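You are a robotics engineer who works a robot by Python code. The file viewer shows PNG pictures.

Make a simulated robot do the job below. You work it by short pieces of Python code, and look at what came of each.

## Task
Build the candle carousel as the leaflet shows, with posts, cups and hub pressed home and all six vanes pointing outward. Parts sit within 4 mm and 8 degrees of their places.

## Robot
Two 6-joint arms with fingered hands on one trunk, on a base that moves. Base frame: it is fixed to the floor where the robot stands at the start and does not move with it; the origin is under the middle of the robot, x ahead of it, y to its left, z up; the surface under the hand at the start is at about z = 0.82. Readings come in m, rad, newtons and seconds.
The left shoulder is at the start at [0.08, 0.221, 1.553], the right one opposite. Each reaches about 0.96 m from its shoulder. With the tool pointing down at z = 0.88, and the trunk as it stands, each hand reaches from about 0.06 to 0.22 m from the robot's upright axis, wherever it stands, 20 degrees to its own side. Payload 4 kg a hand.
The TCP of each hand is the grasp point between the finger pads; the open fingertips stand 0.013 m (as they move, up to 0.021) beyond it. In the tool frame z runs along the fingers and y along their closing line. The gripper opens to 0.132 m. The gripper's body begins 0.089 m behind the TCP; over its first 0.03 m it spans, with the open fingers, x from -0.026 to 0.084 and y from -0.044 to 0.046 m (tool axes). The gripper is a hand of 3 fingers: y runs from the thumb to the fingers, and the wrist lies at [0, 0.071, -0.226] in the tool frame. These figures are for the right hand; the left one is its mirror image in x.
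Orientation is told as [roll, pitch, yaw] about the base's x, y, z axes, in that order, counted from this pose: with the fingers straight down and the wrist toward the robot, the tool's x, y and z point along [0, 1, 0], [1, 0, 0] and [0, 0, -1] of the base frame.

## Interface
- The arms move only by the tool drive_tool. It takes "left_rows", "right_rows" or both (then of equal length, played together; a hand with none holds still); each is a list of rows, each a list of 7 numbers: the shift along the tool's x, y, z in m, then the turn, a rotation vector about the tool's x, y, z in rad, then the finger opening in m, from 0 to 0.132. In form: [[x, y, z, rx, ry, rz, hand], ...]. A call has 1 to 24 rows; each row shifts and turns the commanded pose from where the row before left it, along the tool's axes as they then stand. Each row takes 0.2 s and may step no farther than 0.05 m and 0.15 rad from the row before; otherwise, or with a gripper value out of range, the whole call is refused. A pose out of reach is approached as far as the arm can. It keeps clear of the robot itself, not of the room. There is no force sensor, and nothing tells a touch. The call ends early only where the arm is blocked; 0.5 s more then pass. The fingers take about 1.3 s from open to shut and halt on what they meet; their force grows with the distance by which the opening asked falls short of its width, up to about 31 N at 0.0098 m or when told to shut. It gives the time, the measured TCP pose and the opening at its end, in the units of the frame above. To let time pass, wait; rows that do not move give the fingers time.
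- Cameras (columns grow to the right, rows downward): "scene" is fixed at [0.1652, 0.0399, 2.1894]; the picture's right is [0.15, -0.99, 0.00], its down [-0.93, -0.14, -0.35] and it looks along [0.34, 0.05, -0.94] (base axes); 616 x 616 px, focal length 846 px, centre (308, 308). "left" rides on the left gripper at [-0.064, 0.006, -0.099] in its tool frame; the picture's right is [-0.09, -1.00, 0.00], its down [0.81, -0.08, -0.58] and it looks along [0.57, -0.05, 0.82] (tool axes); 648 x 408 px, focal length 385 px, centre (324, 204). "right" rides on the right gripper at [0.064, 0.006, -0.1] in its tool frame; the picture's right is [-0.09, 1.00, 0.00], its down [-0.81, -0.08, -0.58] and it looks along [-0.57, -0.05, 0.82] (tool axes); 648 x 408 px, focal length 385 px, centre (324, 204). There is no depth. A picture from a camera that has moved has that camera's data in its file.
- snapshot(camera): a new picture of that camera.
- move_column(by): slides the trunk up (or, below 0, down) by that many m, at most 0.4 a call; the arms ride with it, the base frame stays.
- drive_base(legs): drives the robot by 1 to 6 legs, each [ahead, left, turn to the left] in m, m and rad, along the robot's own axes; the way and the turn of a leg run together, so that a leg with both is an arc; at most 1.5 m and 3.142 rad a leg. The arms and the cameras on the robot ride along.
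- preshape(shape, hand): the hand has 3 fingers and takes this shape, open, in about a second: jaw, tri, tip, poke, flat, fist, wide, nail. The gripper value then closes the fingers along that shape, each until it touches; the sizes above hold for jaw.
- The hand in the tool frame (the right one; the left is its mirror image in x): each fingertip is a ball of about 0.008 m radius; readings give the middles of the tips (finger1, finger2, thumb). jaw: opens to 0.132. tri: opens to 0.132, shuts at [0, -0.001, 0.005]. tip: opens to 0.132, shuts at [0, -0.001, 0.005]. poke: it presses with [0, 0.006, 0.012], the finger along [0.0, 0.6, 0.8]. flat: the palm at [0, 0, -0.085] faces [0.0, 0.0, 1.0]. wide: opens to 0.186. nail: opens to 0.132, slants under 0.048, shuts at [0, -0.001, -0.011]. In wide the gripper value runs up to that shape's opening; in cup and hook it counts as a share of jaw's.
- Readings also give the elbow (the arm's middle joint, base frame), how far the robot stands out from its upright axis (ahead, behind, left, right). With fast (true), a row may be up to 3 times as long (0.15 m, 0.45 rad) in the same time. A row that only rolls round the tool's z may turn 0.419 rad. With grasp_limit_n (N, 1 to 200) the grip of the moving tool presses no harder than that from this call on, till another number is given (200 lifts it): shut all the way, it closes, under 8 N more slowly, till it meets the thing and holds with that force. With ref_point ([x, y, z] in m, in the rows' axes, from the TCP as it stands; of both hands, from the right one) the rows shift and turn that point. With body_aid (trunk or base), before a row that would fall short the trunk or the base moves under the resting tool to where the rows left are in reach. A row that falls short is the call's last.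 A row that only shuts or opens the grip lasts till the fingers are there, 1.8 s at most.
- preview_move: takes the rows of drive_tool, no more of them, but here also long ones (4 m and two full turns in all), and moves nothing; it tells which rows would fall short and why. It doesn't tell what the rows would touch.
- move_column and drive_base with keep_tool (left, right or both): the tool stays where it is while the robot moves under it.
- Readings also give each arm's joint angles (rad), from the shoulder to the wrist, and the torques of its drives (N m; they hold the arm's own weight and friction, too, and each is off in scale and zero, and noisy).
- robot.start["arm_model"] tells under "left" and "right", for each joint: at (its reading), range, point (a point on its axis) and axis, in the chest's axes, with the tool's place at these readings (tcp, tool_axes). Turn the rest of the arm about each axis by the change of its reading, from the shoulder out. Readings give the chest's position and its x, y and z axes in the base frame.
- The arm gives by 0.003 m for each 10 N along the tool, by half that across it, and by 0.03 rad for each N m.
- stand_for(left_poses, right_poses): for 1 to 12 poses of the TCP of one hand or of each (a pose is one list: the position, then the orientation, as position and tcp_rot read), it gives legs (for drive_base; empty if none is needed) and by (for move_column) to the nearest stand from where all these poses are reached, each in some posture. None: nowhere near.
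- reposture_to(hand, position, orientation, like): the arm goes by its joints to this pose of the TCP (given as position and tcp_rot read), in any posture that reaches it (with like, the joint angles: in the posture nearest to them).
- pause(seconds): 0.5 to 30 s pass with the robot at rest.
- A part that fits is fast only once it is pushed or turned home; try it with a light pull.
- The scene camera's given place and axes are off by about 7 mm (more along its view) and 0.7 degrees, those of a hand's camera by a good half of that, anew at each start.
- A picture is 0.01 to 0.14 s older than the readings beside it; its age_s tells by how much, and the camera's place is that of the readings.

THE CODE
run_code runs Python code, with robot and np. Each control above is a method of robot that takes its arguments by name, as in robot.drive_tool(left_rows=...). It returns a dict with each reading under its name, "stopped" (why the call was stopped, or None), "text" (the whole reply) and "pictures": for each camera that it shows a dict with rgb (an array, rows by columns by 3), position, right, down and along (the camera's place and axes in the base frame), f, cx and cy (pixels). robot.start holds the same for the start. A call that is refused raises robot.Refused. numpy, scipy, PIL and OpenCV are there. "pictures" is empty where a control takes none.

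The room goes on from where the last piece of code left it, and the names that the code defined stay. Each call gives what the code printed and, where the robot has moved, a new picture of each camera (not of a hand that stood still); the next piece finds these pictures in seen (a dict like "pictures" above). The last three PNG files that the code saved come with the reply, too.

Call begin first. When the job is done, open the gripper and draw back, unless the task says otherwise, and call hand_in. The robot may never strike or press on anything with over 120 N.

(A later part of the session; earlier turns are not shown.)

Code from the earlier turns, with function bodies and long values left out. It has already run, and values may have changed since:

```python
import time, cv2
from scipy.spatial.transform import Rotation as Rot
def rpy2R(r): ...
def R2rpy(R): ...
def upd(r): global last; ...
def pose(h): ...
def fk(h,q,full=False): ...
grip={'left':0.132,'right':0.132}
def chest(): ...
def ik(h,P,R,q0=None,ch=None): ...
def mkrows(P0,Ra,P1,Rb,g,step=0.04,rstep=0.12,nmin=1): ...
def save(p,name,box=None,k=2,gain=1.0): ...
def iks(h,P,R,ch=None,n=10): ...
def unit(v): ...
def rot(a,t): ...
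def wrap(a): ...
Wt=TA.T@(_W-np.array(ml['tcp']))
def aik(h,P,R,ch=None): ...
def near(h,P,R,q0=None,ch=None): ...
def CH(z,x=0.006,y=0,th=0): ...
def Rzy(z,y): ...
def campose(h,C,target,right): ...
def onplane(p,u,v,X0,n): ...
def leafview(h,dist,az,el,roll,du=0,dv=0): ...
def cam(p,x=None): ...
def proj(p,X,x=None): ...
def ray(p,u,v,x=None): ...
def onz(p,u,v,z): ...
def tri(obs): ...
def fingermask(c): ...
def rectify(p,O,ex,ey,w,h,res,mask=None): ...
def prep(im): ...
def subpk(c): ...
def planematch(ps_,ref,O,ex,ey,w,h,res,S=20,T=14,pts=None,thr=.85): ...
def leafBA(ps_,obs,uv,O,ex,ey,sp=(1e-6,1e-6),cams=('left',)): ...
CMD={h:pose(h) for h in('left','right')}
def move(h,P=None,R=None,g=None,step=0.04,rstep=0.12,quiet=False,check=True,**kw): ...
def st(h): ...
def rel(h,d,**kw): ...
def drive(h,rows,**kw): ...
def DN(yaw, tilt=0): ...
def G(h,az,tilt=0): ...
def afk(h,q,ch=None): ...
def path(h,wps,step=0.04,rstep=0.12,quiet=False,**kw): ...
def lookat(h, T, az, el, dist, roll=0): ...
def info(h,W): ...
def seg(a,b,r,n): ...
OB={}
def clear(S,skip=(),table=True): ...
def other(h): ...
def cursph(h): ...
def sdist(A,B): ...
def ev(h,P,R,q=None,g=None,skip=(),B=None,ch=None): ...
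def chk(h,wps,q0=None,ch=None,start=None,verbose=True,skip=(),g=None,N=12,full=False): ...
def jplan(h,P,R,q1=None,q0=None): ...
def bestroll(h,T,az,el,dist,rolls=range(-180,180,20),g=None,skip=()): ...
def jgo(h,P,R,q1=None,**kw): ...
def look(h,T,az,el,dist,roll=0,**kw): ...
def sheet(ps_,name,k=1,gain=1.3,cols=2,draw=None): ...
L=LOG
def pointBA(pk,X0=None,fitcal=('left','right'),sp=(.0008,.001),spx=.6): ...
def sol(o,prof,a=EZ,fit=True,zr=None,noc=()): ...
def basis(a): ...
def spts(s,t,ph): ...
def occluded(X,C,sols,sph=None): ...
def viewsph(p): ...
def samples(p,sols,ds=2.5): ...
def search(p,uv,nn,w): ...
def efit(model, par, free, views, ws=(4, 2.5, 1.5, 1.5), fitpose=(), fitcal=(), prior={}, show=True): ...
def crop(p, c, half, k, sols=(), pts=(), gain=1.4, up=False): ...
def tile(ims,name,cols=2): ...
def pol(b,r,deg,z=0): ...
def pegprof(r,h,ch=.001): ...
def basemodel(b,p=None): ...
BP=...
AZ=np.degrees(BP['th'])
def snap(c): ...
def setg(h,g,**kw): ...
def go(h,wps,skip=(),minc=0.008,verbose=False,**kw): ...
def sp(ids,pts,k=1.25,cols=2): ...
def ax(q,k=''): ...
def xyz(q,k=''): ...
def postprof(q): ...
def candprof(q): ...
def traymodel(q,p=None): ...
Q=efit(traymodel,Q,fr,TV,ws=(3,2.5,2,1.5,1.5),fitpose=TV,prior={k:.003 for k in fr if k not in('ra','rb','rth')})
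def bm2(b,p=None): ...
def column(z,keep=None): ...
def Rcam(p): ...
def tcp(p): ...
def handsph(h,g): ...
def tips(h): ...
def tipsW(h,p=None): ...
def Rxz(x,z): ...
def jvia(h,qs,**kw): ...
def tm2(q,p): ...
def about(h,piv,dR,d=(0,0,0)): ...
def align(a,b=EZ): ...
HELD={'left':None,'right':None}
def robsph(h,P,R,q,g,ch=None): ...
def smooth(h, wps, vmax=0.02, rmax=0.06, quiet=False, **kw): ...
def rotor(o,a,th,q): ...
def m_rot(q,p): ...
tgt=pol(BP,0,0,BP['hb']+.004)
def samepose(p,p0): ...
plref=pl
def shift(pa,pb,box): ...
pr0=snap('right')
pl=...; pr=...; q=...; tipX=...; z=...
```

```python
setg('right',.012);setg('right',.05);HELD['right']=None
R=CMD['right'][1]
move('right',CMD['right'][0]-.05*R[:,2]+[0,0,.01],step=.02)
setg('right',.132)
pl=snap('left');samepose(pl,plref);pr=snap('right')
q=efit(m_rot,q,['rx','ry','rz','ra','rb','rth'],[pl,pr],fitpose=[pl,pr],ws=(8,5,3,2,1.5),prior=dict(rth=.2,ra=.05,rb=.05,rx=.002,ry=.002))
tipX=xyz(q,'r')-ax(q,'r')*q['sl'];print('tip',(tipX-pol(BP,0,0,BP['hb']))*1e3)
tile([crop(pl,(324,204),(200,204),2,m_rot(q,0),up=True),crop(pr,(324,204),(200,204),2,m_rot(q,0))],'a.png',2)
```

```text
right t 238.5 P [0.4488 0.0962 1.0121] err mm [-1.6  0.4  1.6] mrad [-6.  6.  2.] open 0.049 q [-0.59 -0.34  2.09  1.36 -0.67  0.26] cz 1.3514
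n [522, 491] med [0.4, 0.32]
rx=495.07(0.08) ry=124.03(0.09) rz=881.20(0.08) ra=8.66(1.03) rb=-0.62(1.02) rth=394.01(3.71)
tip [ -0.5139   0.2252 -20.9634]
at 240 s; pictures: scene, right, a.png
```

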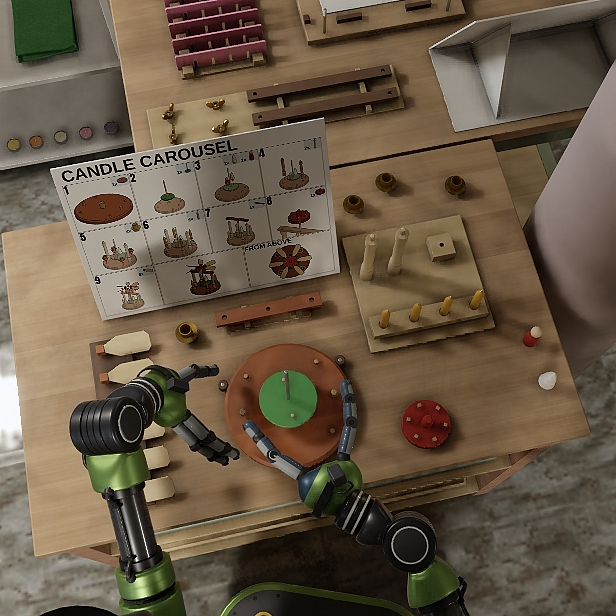

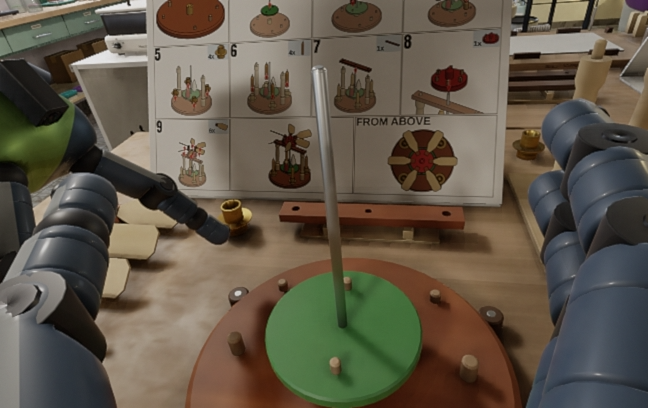

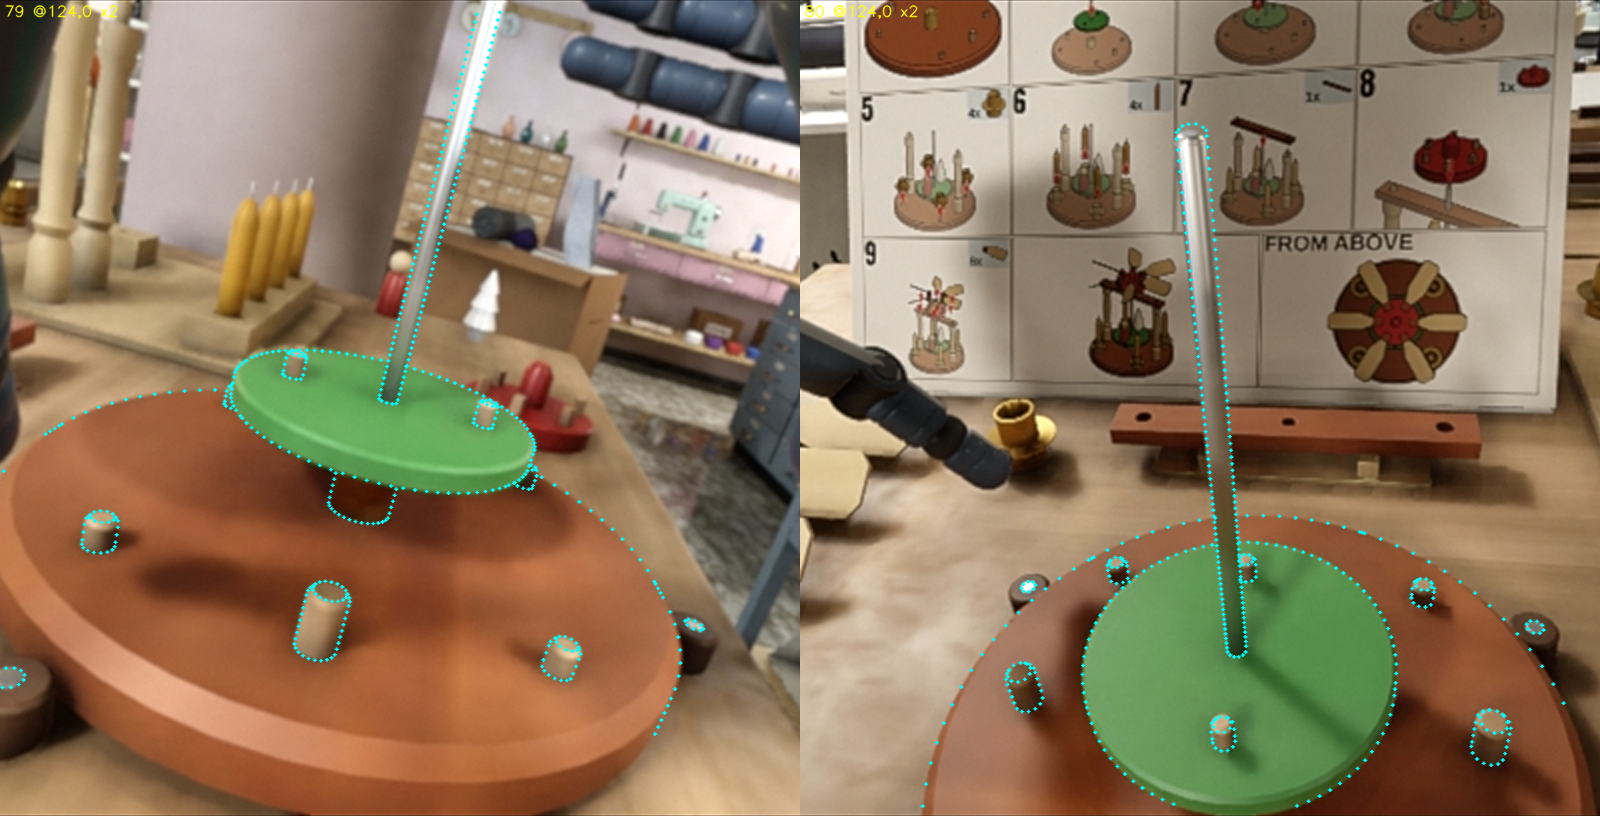

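```python
RO={k:q[k] for k in('rx','ry','rz','ra','rb','rth')};Q.update(RO)
OB.update(spindle=(BP['x'],BP['y'],.004,.82,1.035),rotor=(BP['x'],BP['y'],.047,.86,.882))
R=CMD['right'][1]
go('right',[(np.array([.47,-.06,1.03]),G('right',20,70))],skip=('spindle',))
for cz in(1.42,1.5,1.55): print(cz,ev('left',*CMD['left'],ch=CH(cz)),ev('right',*CMD['right'],ch=CH(cz)))
column(1.52,'left')
FC=np.array([.635,-.28,.845]);FV=[]
for a in((FC,-25,40,.25,0),(FC,-55,40,.22,0),(FC,10,50,.22,0),(FC,0,90,.22,0)):
    try: FV.append(look('right',*a));print(a,FV[-1]['id'])
    except Exception as e: print(a,e)
sheet(FV,'a.png',k=1.25,gain=1.3)
```

```text
right t 241.1 P [ 0.468  -0.0625  1.0306] err mm [-2.  -2.5  0.6] mrad [ 2.  0. -0.] open 0.1317 q [-0.09 -0.4   2.43  1.04 -1.2   0.87] cz 1.3514
1.42 (array([ 0.3817, -0.1743,  2.0063,  0.5167, -1.2631, -2.8644]), 0.13761592482477836, (0.041, 'base')) (array([-0.1017, -0.4442,  2.2442,  1.1273, -1.0866,  0.6557]), 0.32140201613511765, (0.108, 'spindle'))
1.5 (array([ 0.3817, -0.1824,  1.7806,  0.5692, -1.0626, -2.9958]), 0.006204788892805624, (0.041, 'base')) (array([-0.1017, -0.4456,  2.0121,  1.2544, -0.9995,  0.4046]), 0.5535540625676028, (0.108, 'spindle'))
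1.55 (array([ 0.3817, -0.1623,  1.6149,  0.6215, -0.9419, -3.0926]), -0.09064612086881496, (0.041, 'base')) (array([-0.1017, -0.4215,  1.8489,  1.3443, -0.9621,  0.2432]), 0.7167650428383645, (0.108, 'spindle'))
left t 243.8 P [0.451  0.2244 0.9075] err mm [-2.7  1.7 -0.6] mrad [-2. -3. -3.] open 0.1318 q [ 0.39 -0.19  1.81  0.57 -1.08 -3.  ] cz 1.4934
right t 243.8 P [ 0.4677 -0.0622  1.1761] err mm [-2.3 -2.2  4.1] mrad [ 2.  0. -2.] open 0.1317 q [-0.09 -0.39  2.43  1.04 -1.2   0.88] cz 1.4934
(array([ 0.635, -0.28 ,  0.845]), -25, 40, 0.25, 0) 81
(array([ 0.635, -0.28 ,  0.845]), -55, 40, 0.22, 0) plan refused: margin 0.42 clear (-0.013, 'hub') jump 0.31
(array([ 0.635, -0.28 ,  0.845]), 10, 50, 0.22, 0) 82
(array([ 0.635, -0.28 ,  0.845]), 0, 90, 0.22, 0) 83
at 255 s; pictures: scene, right, a.png
```

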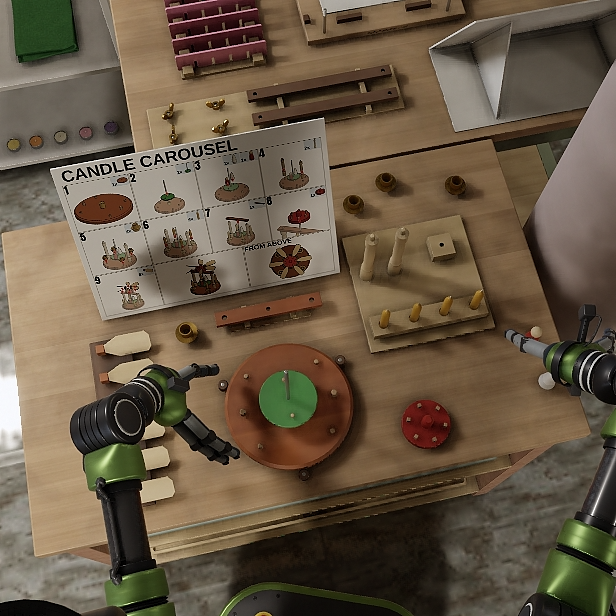

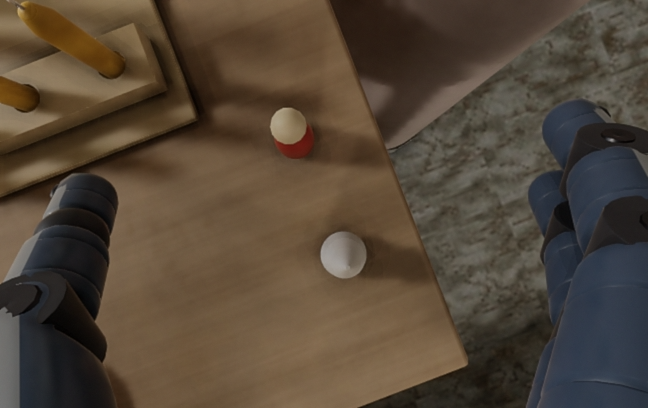

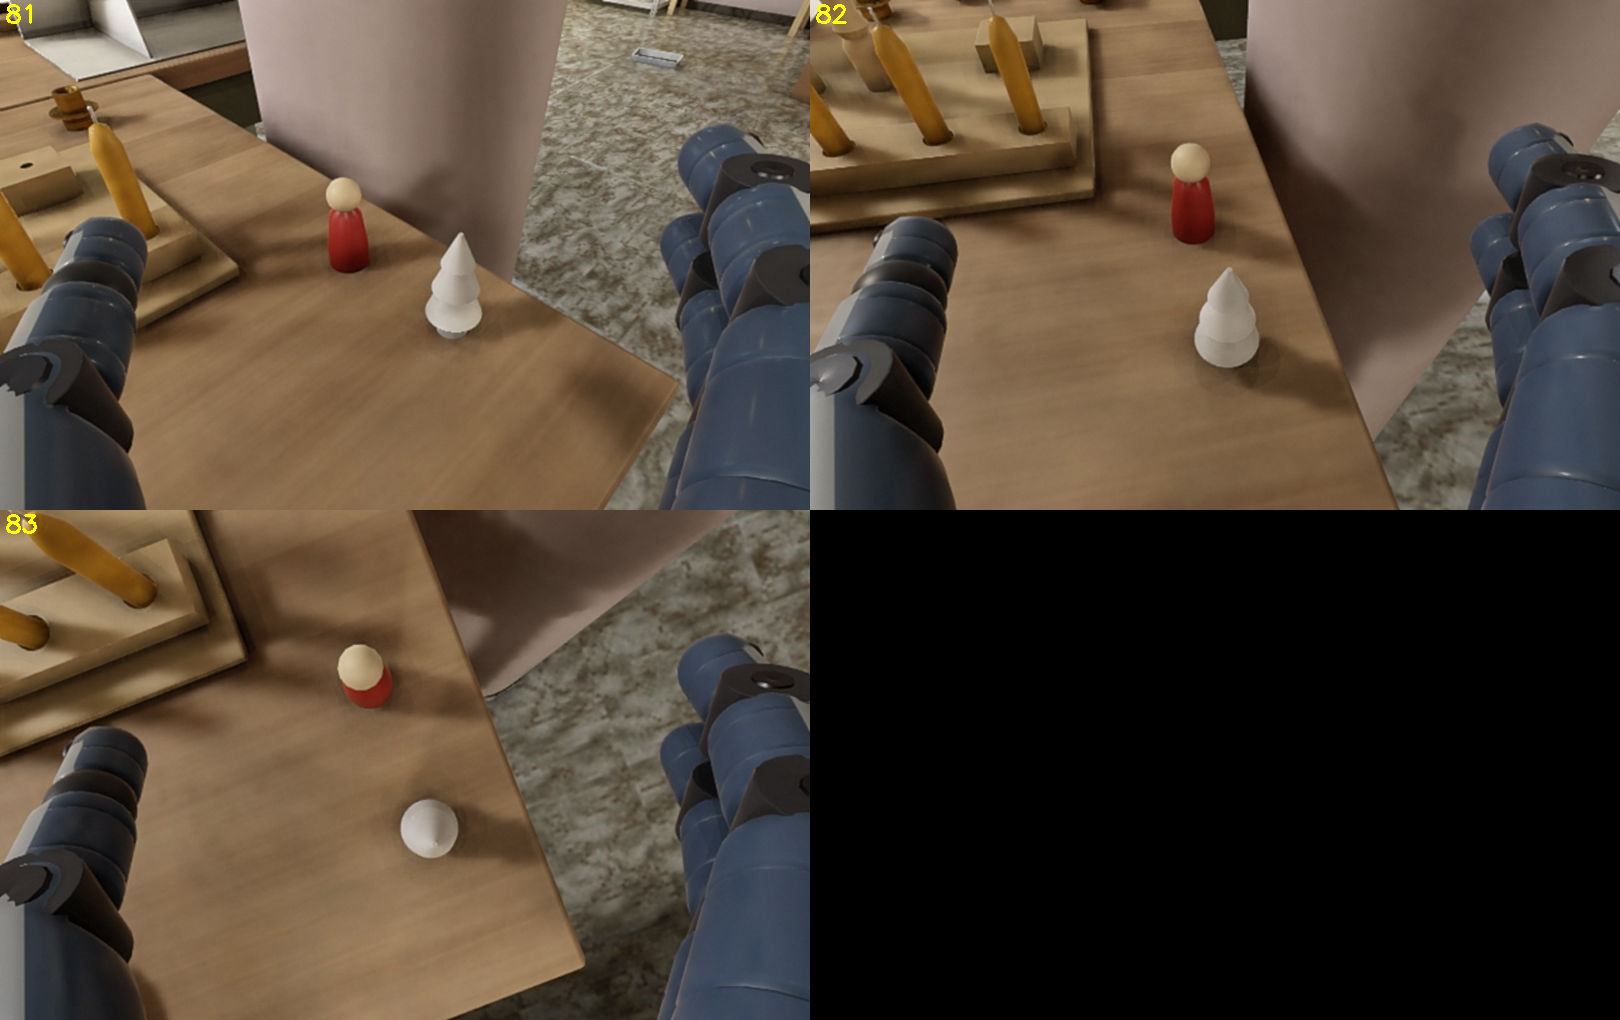

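```python
I=[p['id'] for p in FV]
pk={'head':sp(I,[(343,194),(1190,162),(361,666)]),'tree':sp(I,[(461,233),(1230,268),(435,846)]),'corner':sp(I,[(679,382),(584,964)])}
_,dps,T2=pointBA(pk,fitcal=())
print(T2)
def manprof(q):
    t=np.radians(np.linspace(-60,90,9))
    return [(0,0),(0,q['m0']),(q['mh1'],q['m1']),(q['mh2'],q['m2']),(q['mc']-q['mr']*.87-.0002,q['mr']*.5)]+[(q['mc']+q['mr']*np.sin(a),max(q['mr']*np.cos(a),0)) for a in t]
def treeprof(q): return [(0,0),(0,q['t0']),(q['th0'],q['t0']),(q['th0'],q['t1']),(q['th1'],q['t1n']),(q['th1'],q['t2']),(q['th2'],q['t2n']),(q['th2'],q['t3']),(q['th3'],.0005),(q['th3'],0)]
Q.update(mx=T2['head'][0],my=T2['head'][1],tx=T2['tree'][0],ty=T2['tree'][1],tz=.8185,m0=.012,mh1=.02,m1=.0105,mh2=.036,m2=.0075,mc=T2['head'][2]-.8185,mr=.008,t0=.008,th0=.009,t1=.013,th1=.026,t1n=.008,t2=.011,th2=.04,t2n=.006,t3=.008,th3=T2['tree'][2]-.8185)
def m_fig(q,p): return [sol([q['mx'],q['my'],q['tz']],manprof(q)),sol([q['tx'],q['ty'],q['tz']],treeprof(q))]
tile([crop(p,xyz(Q,'t')+[0,0,.03],60,6,m_fig(Q,0),gain=1.2) for p in FV[:2]]+[crop(p,[Q['mx'],Q['my'],.85],60,6,m_fig(Q,0)) for p in FV[:2]],'a.png')
```

```text
rms 0.3402564710653186 []
{'head': array([ 0.6752, -0.2647,  0.865 ]), 'tree': array([ 0.6023, -0.295 ,  0.8799]), 'corner': array([ 0.5299, -0.3755,  0.8172])}
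at 255 s; pictures: a.png
```

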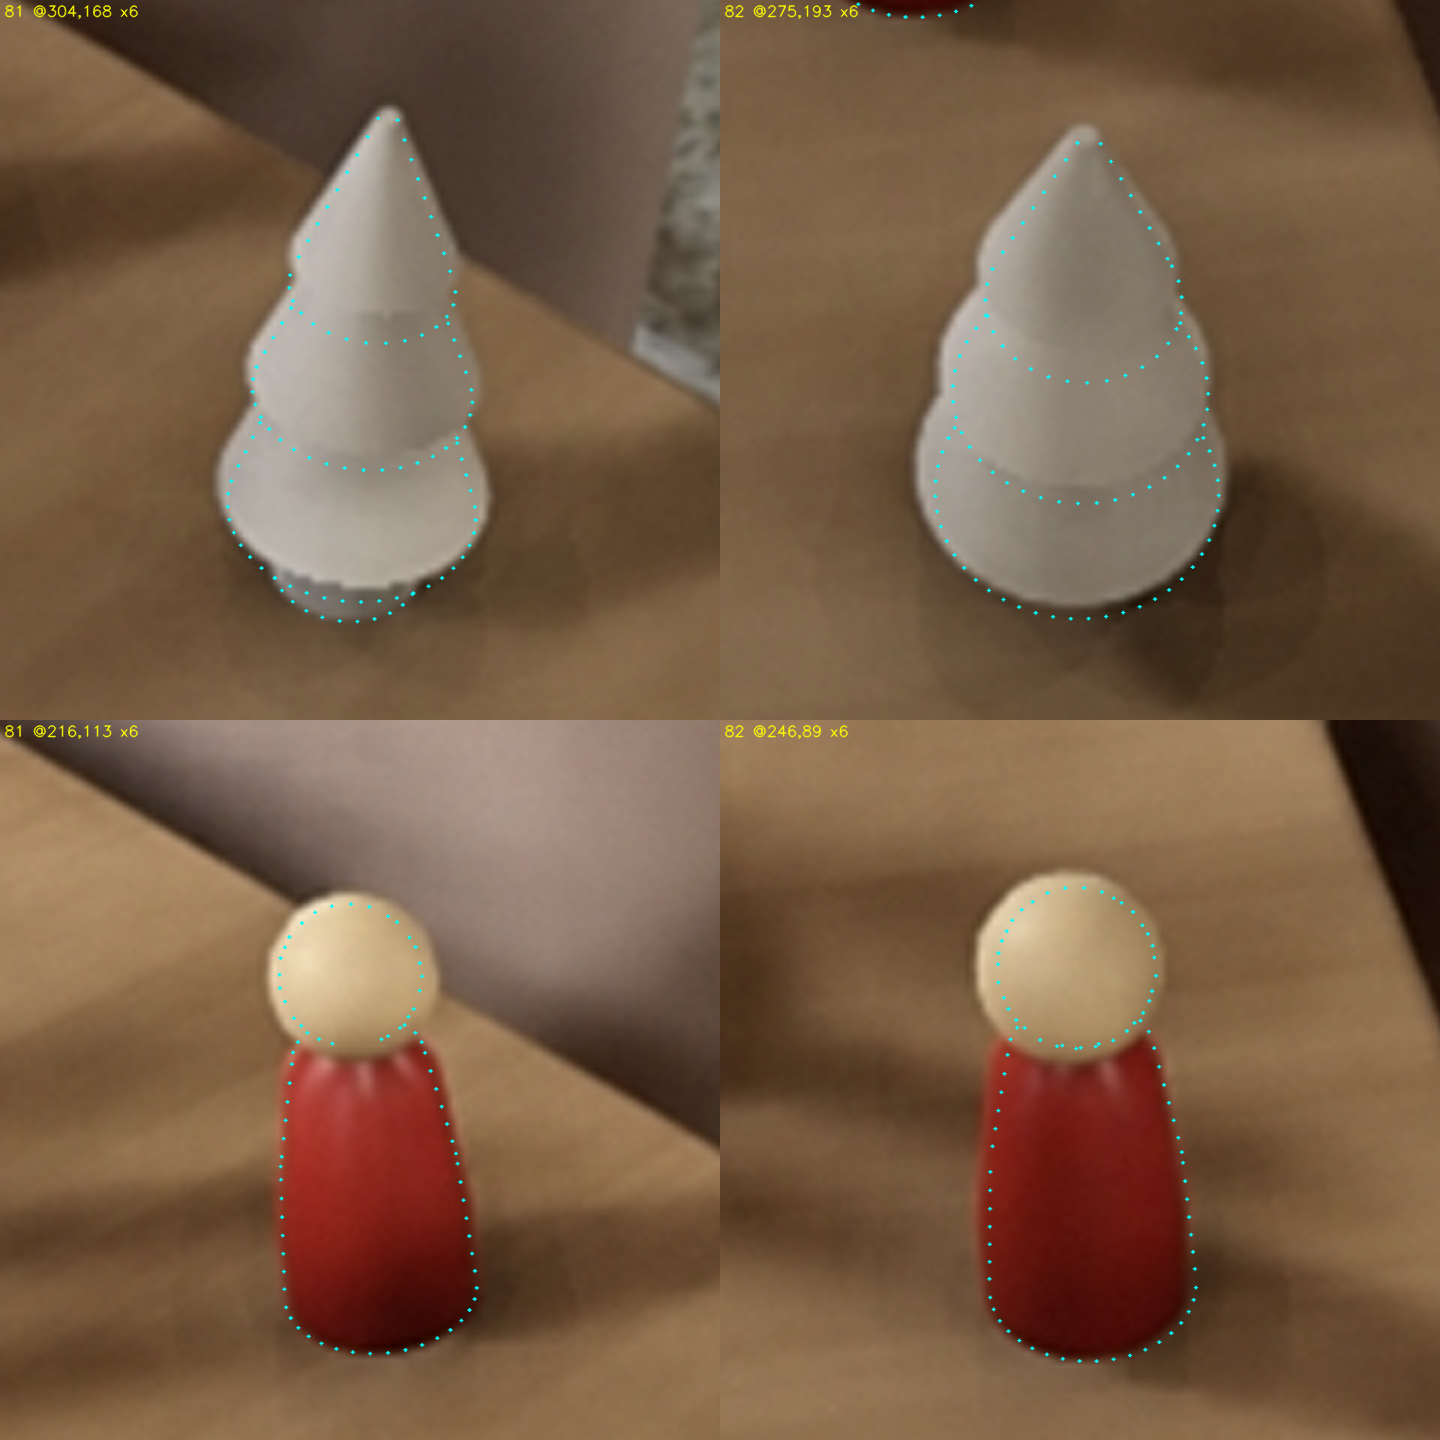

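```python
Q.update(mr=.0095,th0=.012,t1=.014,th1=.029,t2=.0115,th2=.044,t3=.0083,th3=.063,m2=.0085,mh2=.034,t0=.009)
fr='mx my tx ty tz m0 m1 m2 mc mr t0 th0 t1 th1 t1n t2 th2 t2n t3 th3'.split()
Q=efit(m_fig,Q,fr,FV,fitpose=FV,ws=(3,2.5,2,1.5),prior={k:.003 for k in fr})
tile([crop(p,xyz(Q,'t')+[0,0,.03],60,6,m_fig(Q,0),gain=1.2) for p in FV[:2]]+[crop(p,[Q['mx'],Q['my'],.85],60,6,m_fig(Q,0)) for p in FV[:2]],'a.png')
```

```text
n [220, 233, 172] med [0.14, 0.13, 0.18]
mx=674.93(0.79) my=-264.54(0.47) tx=602.86(0.56) ty=-294.87(0.48) tz=818.50(1.07) m0=11.94(0.11) m1=10.85(0.13) m2=8.46(0.18) mc=46.29(0.29) mr=9.49(0.06) t0=8.27(0.17) th0=11.84(0.27) t1=14.16(0.08) th1=28.11(0.31) t1n=8.49(0.59) t2=11.60(0.08) th2=43.44(0.35) t2n=5.91(0.39) t3=8.12(0.08) th3=61.70(0.46)
at 255 s; pictures: a.png
```

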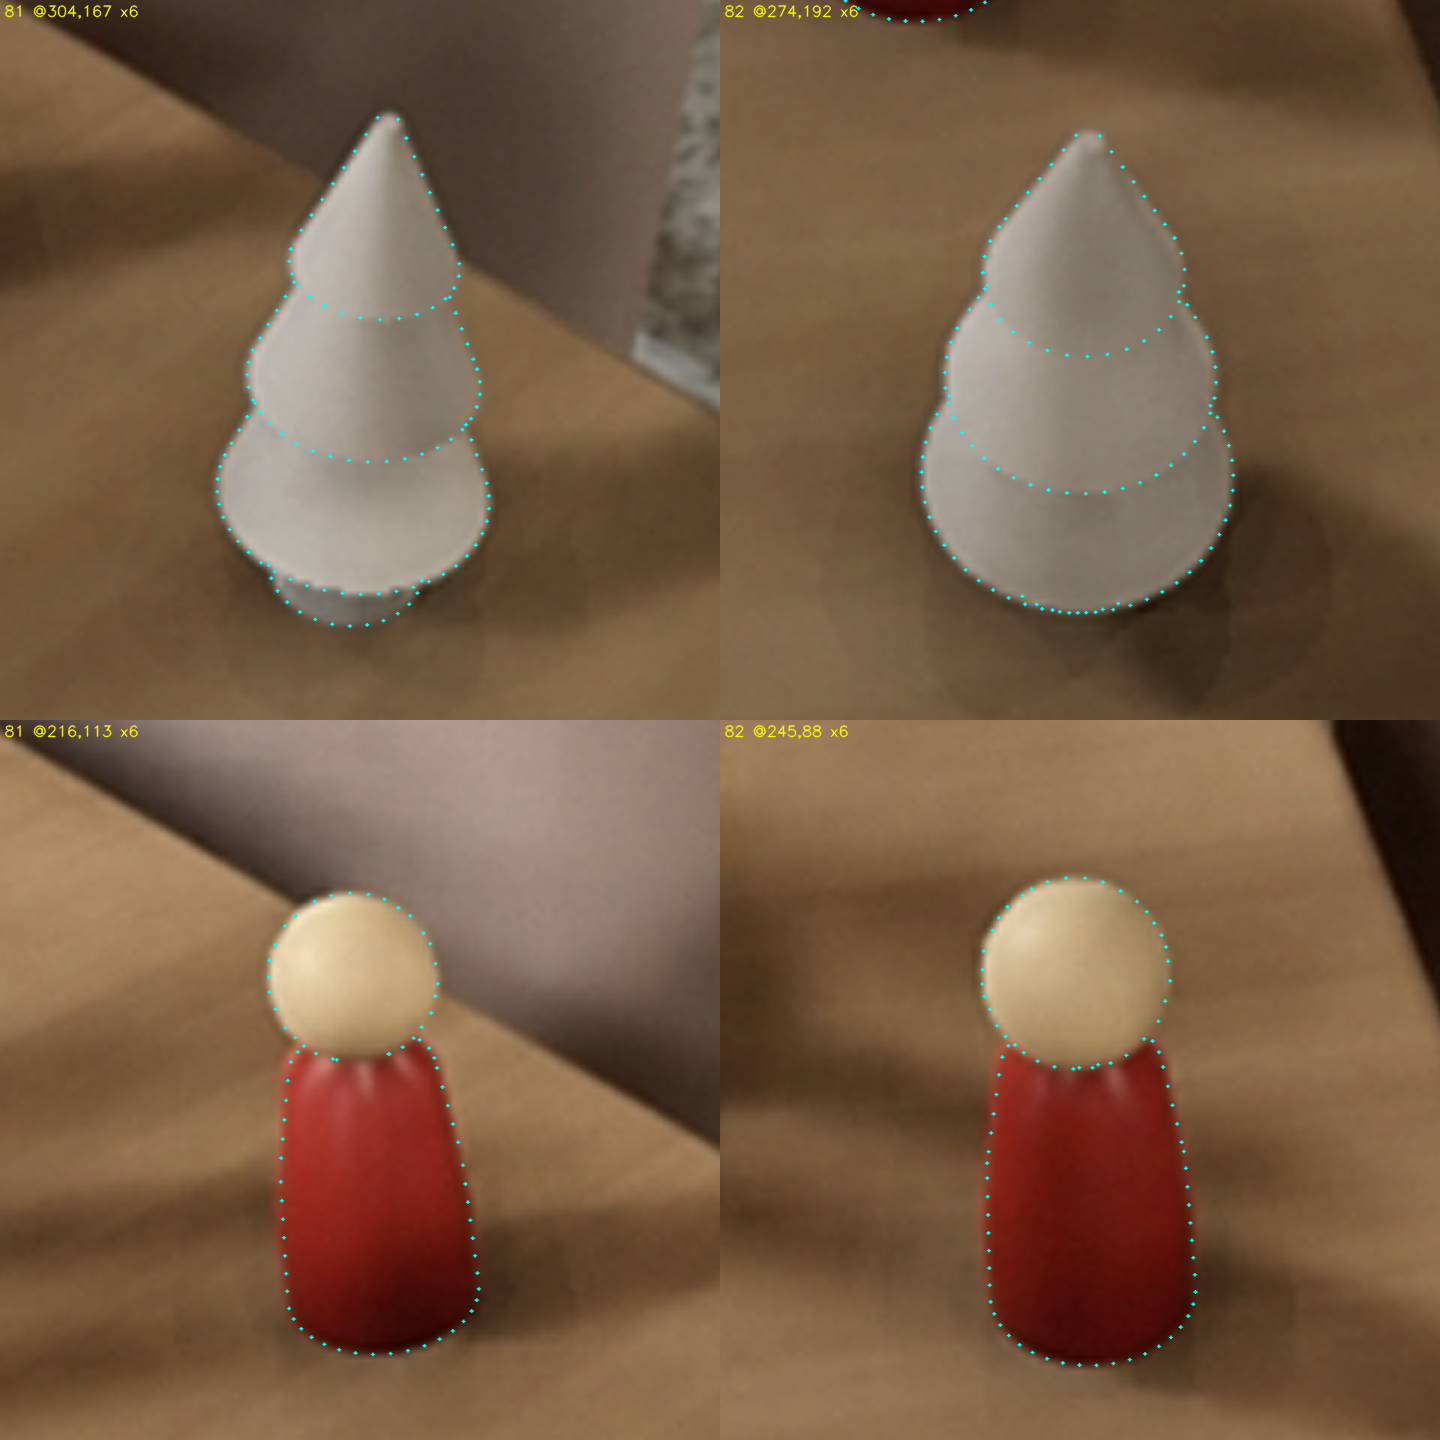

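```python
OB.update(man=(Q['mx'],Q['my'],.012,.81,.875),tree=(Q['tx'],Q['ty'],.014,.81,.881))
def gpose(h,X,az,tilt,yc,dx=-.035,zc=.0047):
    R=G(h,az,tilt)@rot([1,0,0],dx);return np.array(X)-R@np.array([0,yc,zc]),R
def ycen(r): rho=r+.0067;return (rho-np.sqrt(max(rho**2-.012**2,0)))/2
def refind(h,model,q,keys,ws=(6,4,2,1.5),**kw):
    # fit in the hand's own picture; returns the fit and the shift from the picture's frame to the commanded frame
    p=snap(h);q2=efit(model,q,keys,[p],ws=ws,**kw);P,R=tcp(p);return q2,CMD[h][0]-P,p
AZT=22.6
XT=np.array([Q['tx'],Q['ty'],Q['tz']+.0225]);P,R=gpose('right',XT,AZT,-4,.0025)
setg('right',.05)
jgo('right',P+[0,0,.06],R,skip=('tree',));move('right',P+[0,0,.02],R,step=.02)
q2,d,p=refind('right',m_fig,Q,['tx','ty'])
print('tree moved',(xyz(q2,'t')-xyz(Q,'t'))*1e3,'cmd-true',d*1e3,'cmd-read',(CMD['right'][0]-pose('right')[0])*1e3)
tile([crop(p,(324,204),(324,204),2,m_fig(q2,0),pts=tipsW('right',p))],'a.png',1)
```

```text
right t 259.3 P [ 0.6002 -0.2976  0.9103] err mm [-1.9 -5.3  4.7] mrad [-2. -2. -0.] open 0.0505 q [ 0.22  0.56  0.96  0.52 -1.93  1.06] cz 1.494
right t 260.4 P [ 0.5996 -0.296   0.8693] err mm [-2.5 -3.7  3.7] mrad [-2.  0. -0.] open 0.0505 q [ 0.22  0.6   0.77  0.5  -1.8   0.99] cz 1.494
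n [0] med []
tx=602.86(20.00) ty=-294.87(20.00)
tree moved [0. 0. 0.] cmd-true [ 1.6628  2.5297 -4.1605] cmd-read [ 2.5294  3.712  -3.7063]
at 260 s; pictures: scene, right, a.png
```

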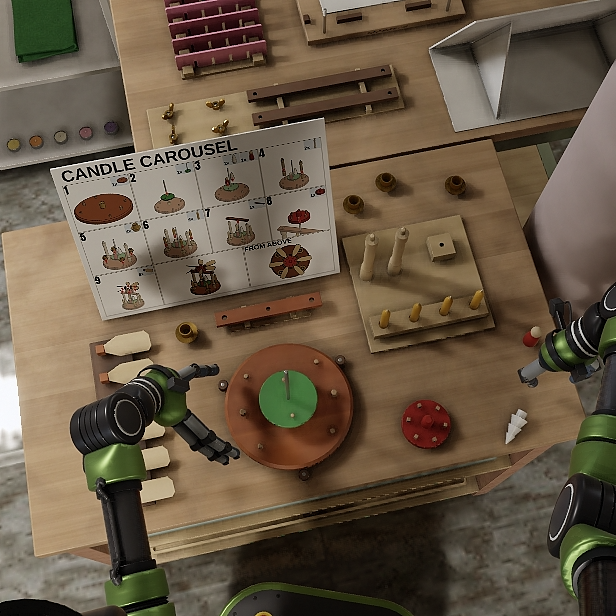

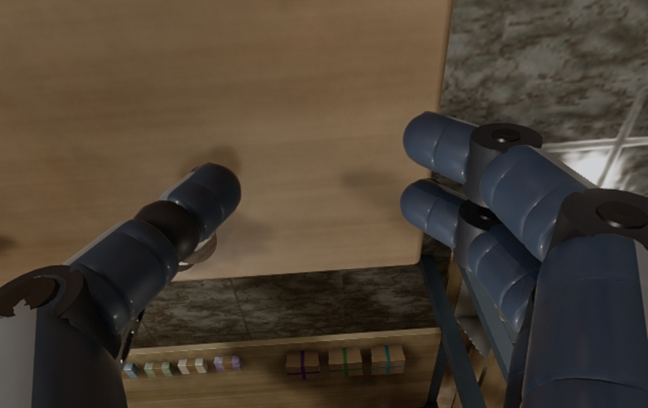

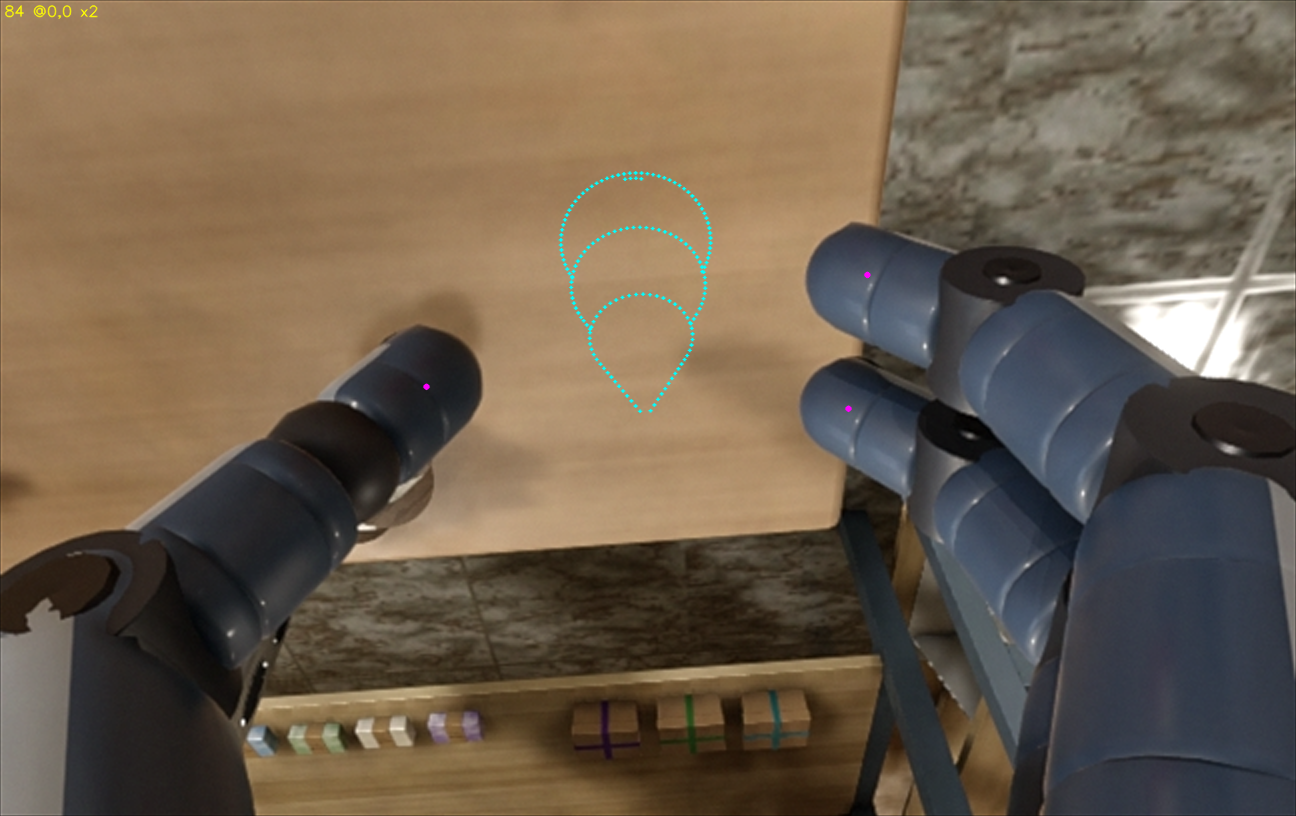

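```python
Pv,Rv=FV[-1]['right_cmd'];qv=near('right',Pv,Rv)[0]
Wj=jplan('right',P+[0,0,.06],R,None,qv)
print([round(float(clear(robsph('right',a,b,near('right',a,b)[0],.05))['tree']),3) for a,b in Wj])
def sync(h,p=None):
    p=snap(h) if p is None else p
    P1,R1=tcp(p);P2,R2=pose(h);R=Rot.from_matrix([R1,R2]).mean().as_matrix();Pn=(P1+P2)/2
    print('sync',h,(Pn-CMD[h][0])*1e3,Rot.from_matrix(R@CMD[h][1].T).as_rotvec()*1e3);CMD[h]=(Pn,R)
sync('right',p)
move('right',CMD['right'][0]+[0,0,.07],step=.02);setg('right',.132)
sc=snap('scene');print(onz(sc,519,415,.83),onz(sc,507,443,.822))
TT=np.array([.515,-.24,.83]);OB['tree']=(.515,-.24,.035,.81,.85)
FV2=[]
for a in((TT,20,100,.19,0),(TT,-20,70,.2,0),(TT,50,65,.2,0)):
    try: FV2.append(look('right',*a,minc=.02));print(a,FV2[-1]['id'])
    except Exception as e: print(a,e)
sheet(FV2,'a.png',k=1.25,gain=1.3)
```

```text
[0.038, 0.028, 0.02, 0.015, 0.013, 0.014, 0.018]
sync right [-2.0961 -3.1209  3.9334] [-2.6037 -0.3952  0.6117]
right t 261.7 P [ 0.5994 -0.297   0.9405] err mm [-0.6 -1.6  1. ] mrad [ 3. -3. -1.] open 0.0505 q [ 0.22  0.55  1.07  0.55 -2.02  1.11] cz 1.494
[ 0.5291 -0.2539  0.83  ] [ 0.4818 -0.2394  0.822 ]
(array([ 0.515, -0.24 ,  0.83 ]), 20, 100, 0.19, 0) plan refused: margin 0.02 clear (0.03, 'hub') jump 0.03
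(array([ 0.515, -0.24 ,  0.83 ]), -20, 70, 0.2, 0) plan refused: margin 0.03 clear (0.012, 'hub') jump 0.04
(array([ 0.515, -0.24 ,  0.83 ]), 50, 65, 0.2, 0) plan refused: margin -0.05 clear (0.032, 'tree') jump 0.03
Traceback (most recent call last):
  File "code65", line 17, in <module>
    sheet(FV2,'a.png',k=1.25,gain=1.3)
    ~~~~~^^^^^^^^^^^^^^^^^^^^^^^^^^^^^
  File "code21", line 15, in sheet
    Image.fromarray(np.vstack([np.hstack(ims[i:i+cols]) for i in range(0,len(ims),cols)])).save(name)
                    ~~~~~~~~~^^^^^^^^^^^^^^^^^^^^^^^^^^^^^^^^^^^^^^^^^^^^^^^^^^^^^^^^^^^^
ValueError: need at least one array to concatenate
at 263 s; pictures: scene, right
```

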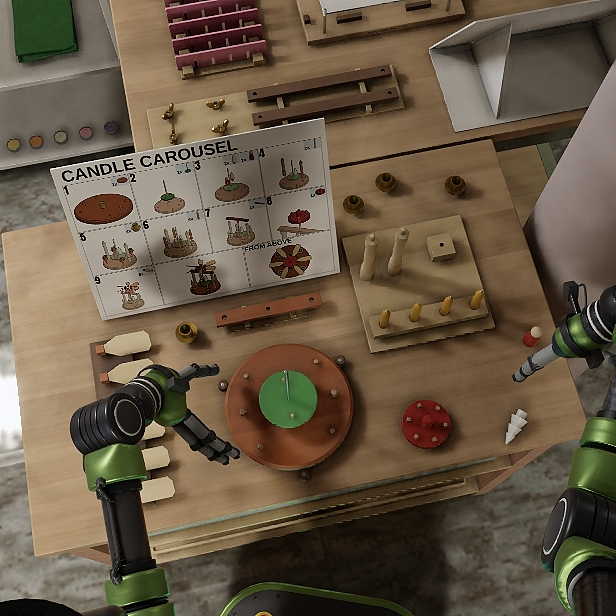

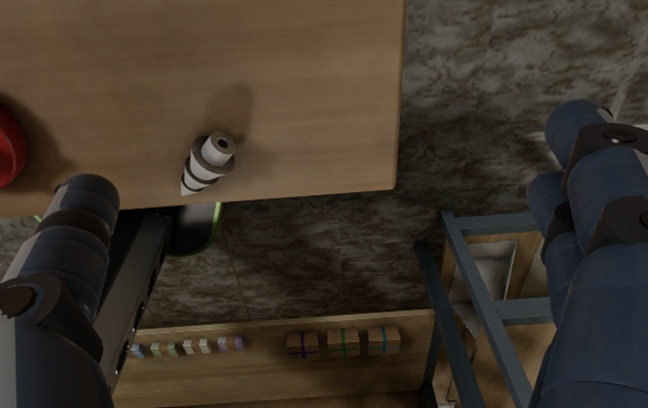

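```python
TD=pol(BP,0,0,.05)
for cz in(1.4934,1.56):
  for ro in(130,140,150):
    P,R=lookat('left',TD,-69,20,.23,ro);print(cz,ro,ev('left',P,R,ch=CH(cz)))
for az in(22,60,90,120,150,180,202):
    P,R=gpose('right',pol(BP,.03,az-AZ,.06),az,-4,.0025);print(az,[(np.round(q,2),round(m,2)) for q,m in aik('right',P,R,CH(1.56))[:1]],'|',[(np.round(q,2),round(m,2)) for q,m in aik('right',*gpose('right',pol(BP,.03,-az-AZ+44,.06),44-az,-4,.0025),CH(1.56))[:2]])
for az in(22,100,160,180,202):
    P,R=gpose('right',[Q['mx'],Q['my'],.843],az,-4,.0025);print('man',az,[(np.round(q,2),round(m,2)) for q,m in aik('right',P,R,CH(1.50))[:1]],[(np.round(q,2),round(m,2)) for q,m in aik('right',P,R,CH(1.45))[:1]])
```

```text
1.4934 130 (array([ 0.3603,  0.0363,  1.6372,  0.3781, -1.555 , -2.4919]), 0.4521553126340365, (0.027, 'base'))
1.4934 140 (array([ 0.3547, -0.0262,  1.7227,  0.3903, -1.4444, -2.5949]), 0.407076164918196, (0.035, 'base'))
1.4934 150 (array([ 0.3524, -0.09  ,  1.7939,  0.4175, -1.3227, -2.711 ]), 0.29101454865639376, (0.043, 'base'))
1.56 130 (array([ 0.3603,  0.055 ,  1.4205,  0.3861, -1.3712, -2.566 ]), 0.43594649099067073, (0.027, 'base'))
1.56 140 (array([ 0.3547, -0.0121,  1.5128,  0.4071, -1.2638, -2.6726]), 0.32934989348791355, (0.035, 'base'))
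1.56 150 (array([ 0.3524, -0.0775,  1.5868,  0.4461, -1.1458, -2.7971]), 0.20482780997217898, (0.043, 'base'))
22 [(array([-0.57,  0.67,  0.55,  0.71, -1.24,  1.53]), 0.51)] | [(array([-0.57,  0.67,  0.55,  0.71, -1.24,  1.53]), 0.51), (array([-0.57,  0.67,  0.55, -2.43,  1.24, -1.61]), 0.43)]
60 [] | [(array([-0.55,  0.43,  0.95,  0.58, -0.98,  2.2 ]), 0.8), (array([-0.55,  0.43,  0.95, -2.56,  0.98, -0.94]), 0.3)]
90 [] | [(array([-0.59,  0.31,  1.14,  0.23, -0.81,  2.88]), 0.12), (array([-0.59,  0.31,  1.14, -2.91,  0.81, -0.26]), -0.05)]
120 [] | [(array([-0.66,  0.24,  1.23, -0.27, -0.85, -2.59]), 0.41), (array([-0.66,  0.24,  1.23,  2.88,  0.85,  0.55]), -0.01)]
150 [] | [(array([-0.74,  0.25,  1.21, -0.59, -1.11, -1.93]), 0.9), (array([-0.74,  0.25,  1.21,  2.55,  1.11,  1.22]), 0.31)]
180 [(array([-0.83,  0.54,  0.77, -0.48, -1.78, -0.7 ]), 0.23)] | [(array([-0.81,  0.33,  1.1 , -0.67, -1.44, -1.41]), 0.57), (array([-0.81,  0.33,  1.1 ,  2.47,  1.44,  1.73]), 0.39)]
202 [(array([-0.83,  0.42,  0.96, -0.62, -1.64, -1.06]), 0.37)] | [(array([-0.83,  0.42,  0.96, -0.62, -1.64, -1.06]), 0.37), (array([-0.83,  0.42,  0.96,  2.52,  1.64,  2.08]), 0.34)]
man 22 [] []
man 100 [] []
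man 160 [] [(array([-0.03,  0.73,  0.59, -0.63, -1.55, -1.08]), 0.46)]
man 180 [(array([-0.03,  0.75,  0.38, -0.72, -1.2 , -1.22]), 0.35)] [(array([-0.03,  0.61,  0.8 , -0.67, -1.41, -1.41]), 0.6)]
man 202 [(array([-0.01,  0.59,  0.68, -0.69, -1.06, -1.64]), 0.65)] [(array([-0.01,  0.52,  0.95, -0.63, -1.22, -1.77]), 0.79)]
at 263 s; pictures: none, as the robot has not moved
```

```python
jgo('left',*lookat('left',TD,-69,20,.23,140))
P,R=CMD['right'];W_=P+R@Wt;R2=G('right',15,15)
path('right',[(W_+[-.03,.02,.01]-R2@Wt,R2)],step=.02,rstep=.06)
FV2=[]
for a in((TT,20,100,.22,0),(TT,-20,75,.24,0),(TT,35,65,.24,0)):
    try: FV2.append(look('right',*a,minc=.03));print(a,FV2[-1]['id'])
    except Exception as e: print(a,e)
sheet(FV2,'a.png',k=1.25,gain=1.3)
upd(robot.preshape(shape='poke',hand='right'));tips('right')
```

```text
left t 264.3 P [0.4492 0.2221 0.9284] err mm [-3.5  1.6 -0.2] mrad [ 1. -0.  1.] open 0.1318 q [ 0.36 -0.04  1.74  0.39 -1.45 -2.6 ] cz 1.494
right t 266.0 P [ 0.6474 -0.2437  0.9593] err mm [ 0.5 -0.5  0.2] mrad [-2.  3. -2.] open 0.1307 q [ 0.2   0.44  1.27  0.74 -1.78  1.15] cz 1.494
(array([ 0.515, -0.24 ,  0.83 ]), 20, 100, 0.22, 0) 86
(array([ 0.515, -0.24 ,  0.83 ]), -20, 75, 0.24, 0) 87
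(array([ 0.515, -0.24 ,  0.83 ]), 35, 65, 0.24, 0) 88
right open 0.0 tips [[11.9, 13.3, -20.1], [-12.2, 14.2, -20.1], [0.2, 24.3, -12.6]]
at 276 s; pictures: scene, right, left, a.png
```

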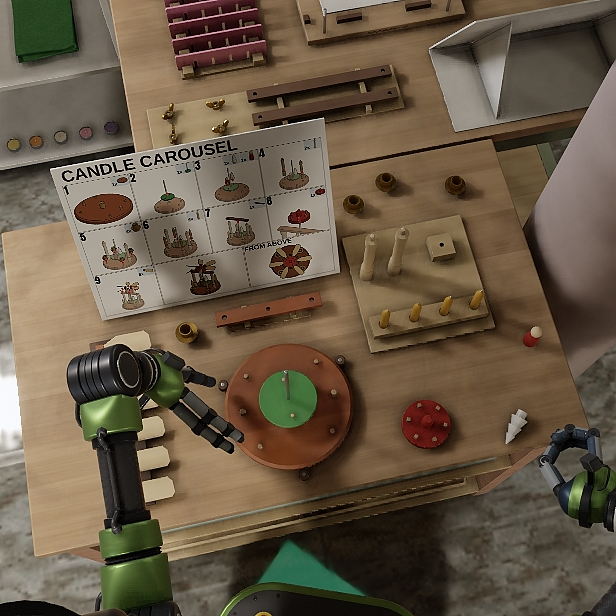

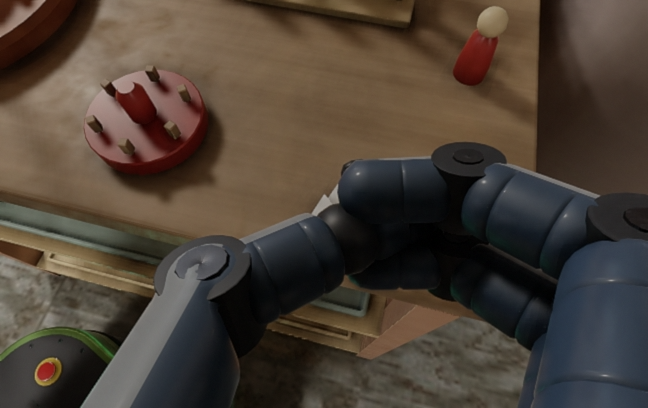

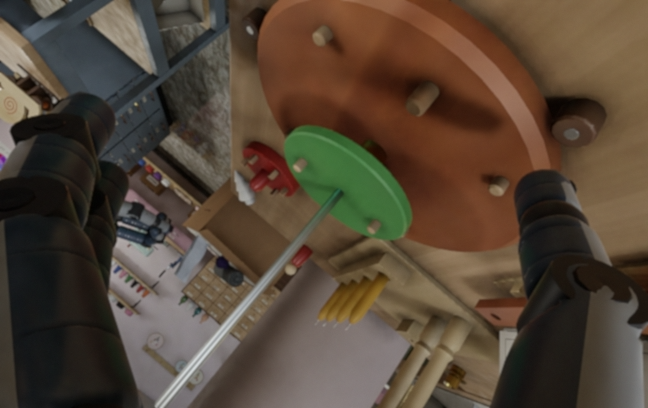

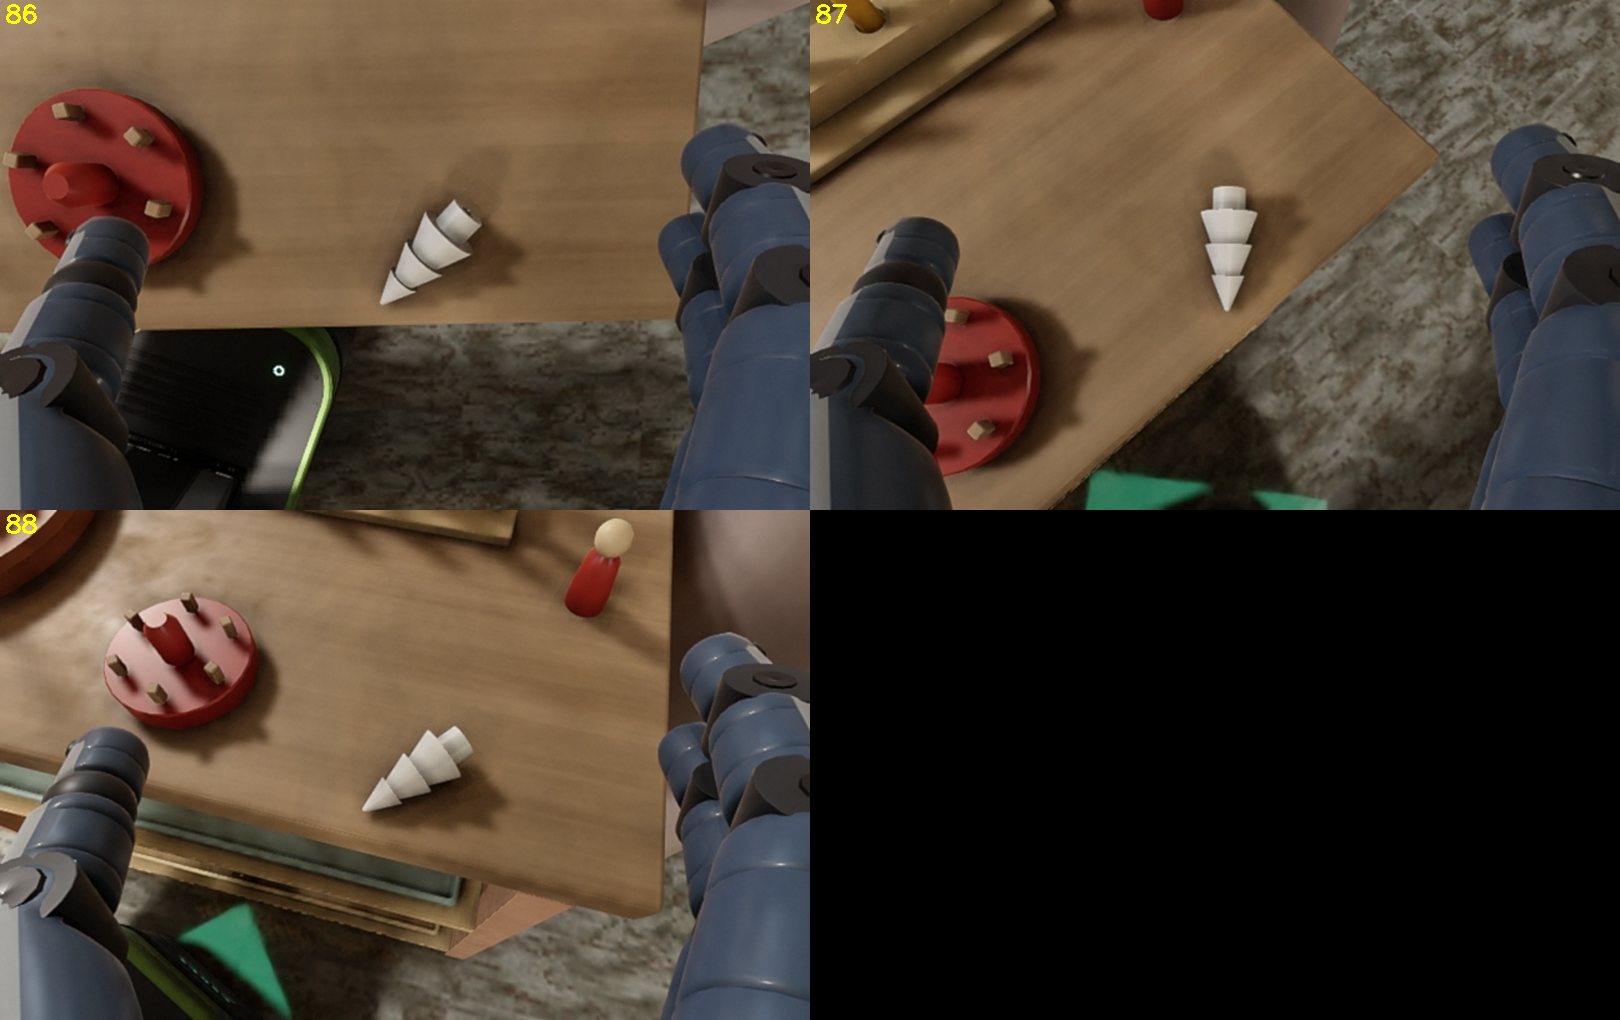

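```python
upd(robot.preshape(shape='jaw',hand='right'));grip['right']=.132;tips('right')
I=[p['id'] for p in FV2]
pk={'tip':sp(I,[(382,303),(1227,311),(364,810)]),'bot':sp(I,[(467,211),(1229,188),(464,738)]),'corner':sp(I,[(1438,155),(660,912)]),'knob':sp(I,[(57,186),(156,622)])}
_,dps,T3=pointBA(pk,fitcal=());print(T3)
d=unit(T3['tip']-T3['bot'])
def dirn(az,el): return np.array([np.cos(az)*np.cos(el),np.sin(az)*np.cos(el),np.sin(el)])
QT=dict(Q);QT.update(lx=T3['bot'][0],ly=T3['bot'][1],lz=T3['bot'][2],laz=np.arctan2(d[1],d[0]),lel=np.arcsin(d[2]))
def m_lt(q,p): return [sol(xyz(q,'l'),treeprof(q),dirn(q['laz'],q['lel']))]
fr='lx ly lz laz lel t0 th0 t1 th1 t1n t2 th2 t2n t3 th3'.split()
QT=efit(m_lt,QT,fr,FV2,fitpose=FV2,ws=(3,2.5,2,1.5),prior=dict({k:.001 for k in fr[5:]},laz=.1,lel=.1))
tile([crop(p,xyz(QT,'l')+.03*d,60,5,m_lt(QT,0),gain=1.2) for p in FV2],'a.png',3)
```

```text
right open 0.1301 tips [[12.8, 73.2, 5.5], [-11.6, 69.3, 5.8], [0.0, -68.0, 6.9]]
rms 0.40805445011262553 []
{'tip': array([ 0.4884, -0.2367,  0.8212]), 'bot': array([ 0.5439, -0.2579,  0.8341]), 'corner': array([ 0.5309, -0.3781,  0.8107]), 'knob': array([ 0.4998, -0.1002,  0.8554])}
n [267, 165, 186] med [0.2, 0.11, 0.14]
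lx=543.84(0.63) ly=-258.02(0.49) lz=833.35(1.49) laz=2769.85(1.68) lel=-195.15(4.97) t0=8.16(0.08) th0=12.13(0.11) t1=14.20(0.12) th1=28.21(0.20) t1n=8.34(0.11) t2=11.65(0.12) th2=43.32(0.29) t2n=5.80(0.11) t3=8.20(0.12) th3=61.92(0.47)
at 277 s; pictures: scene, right, a.png
```

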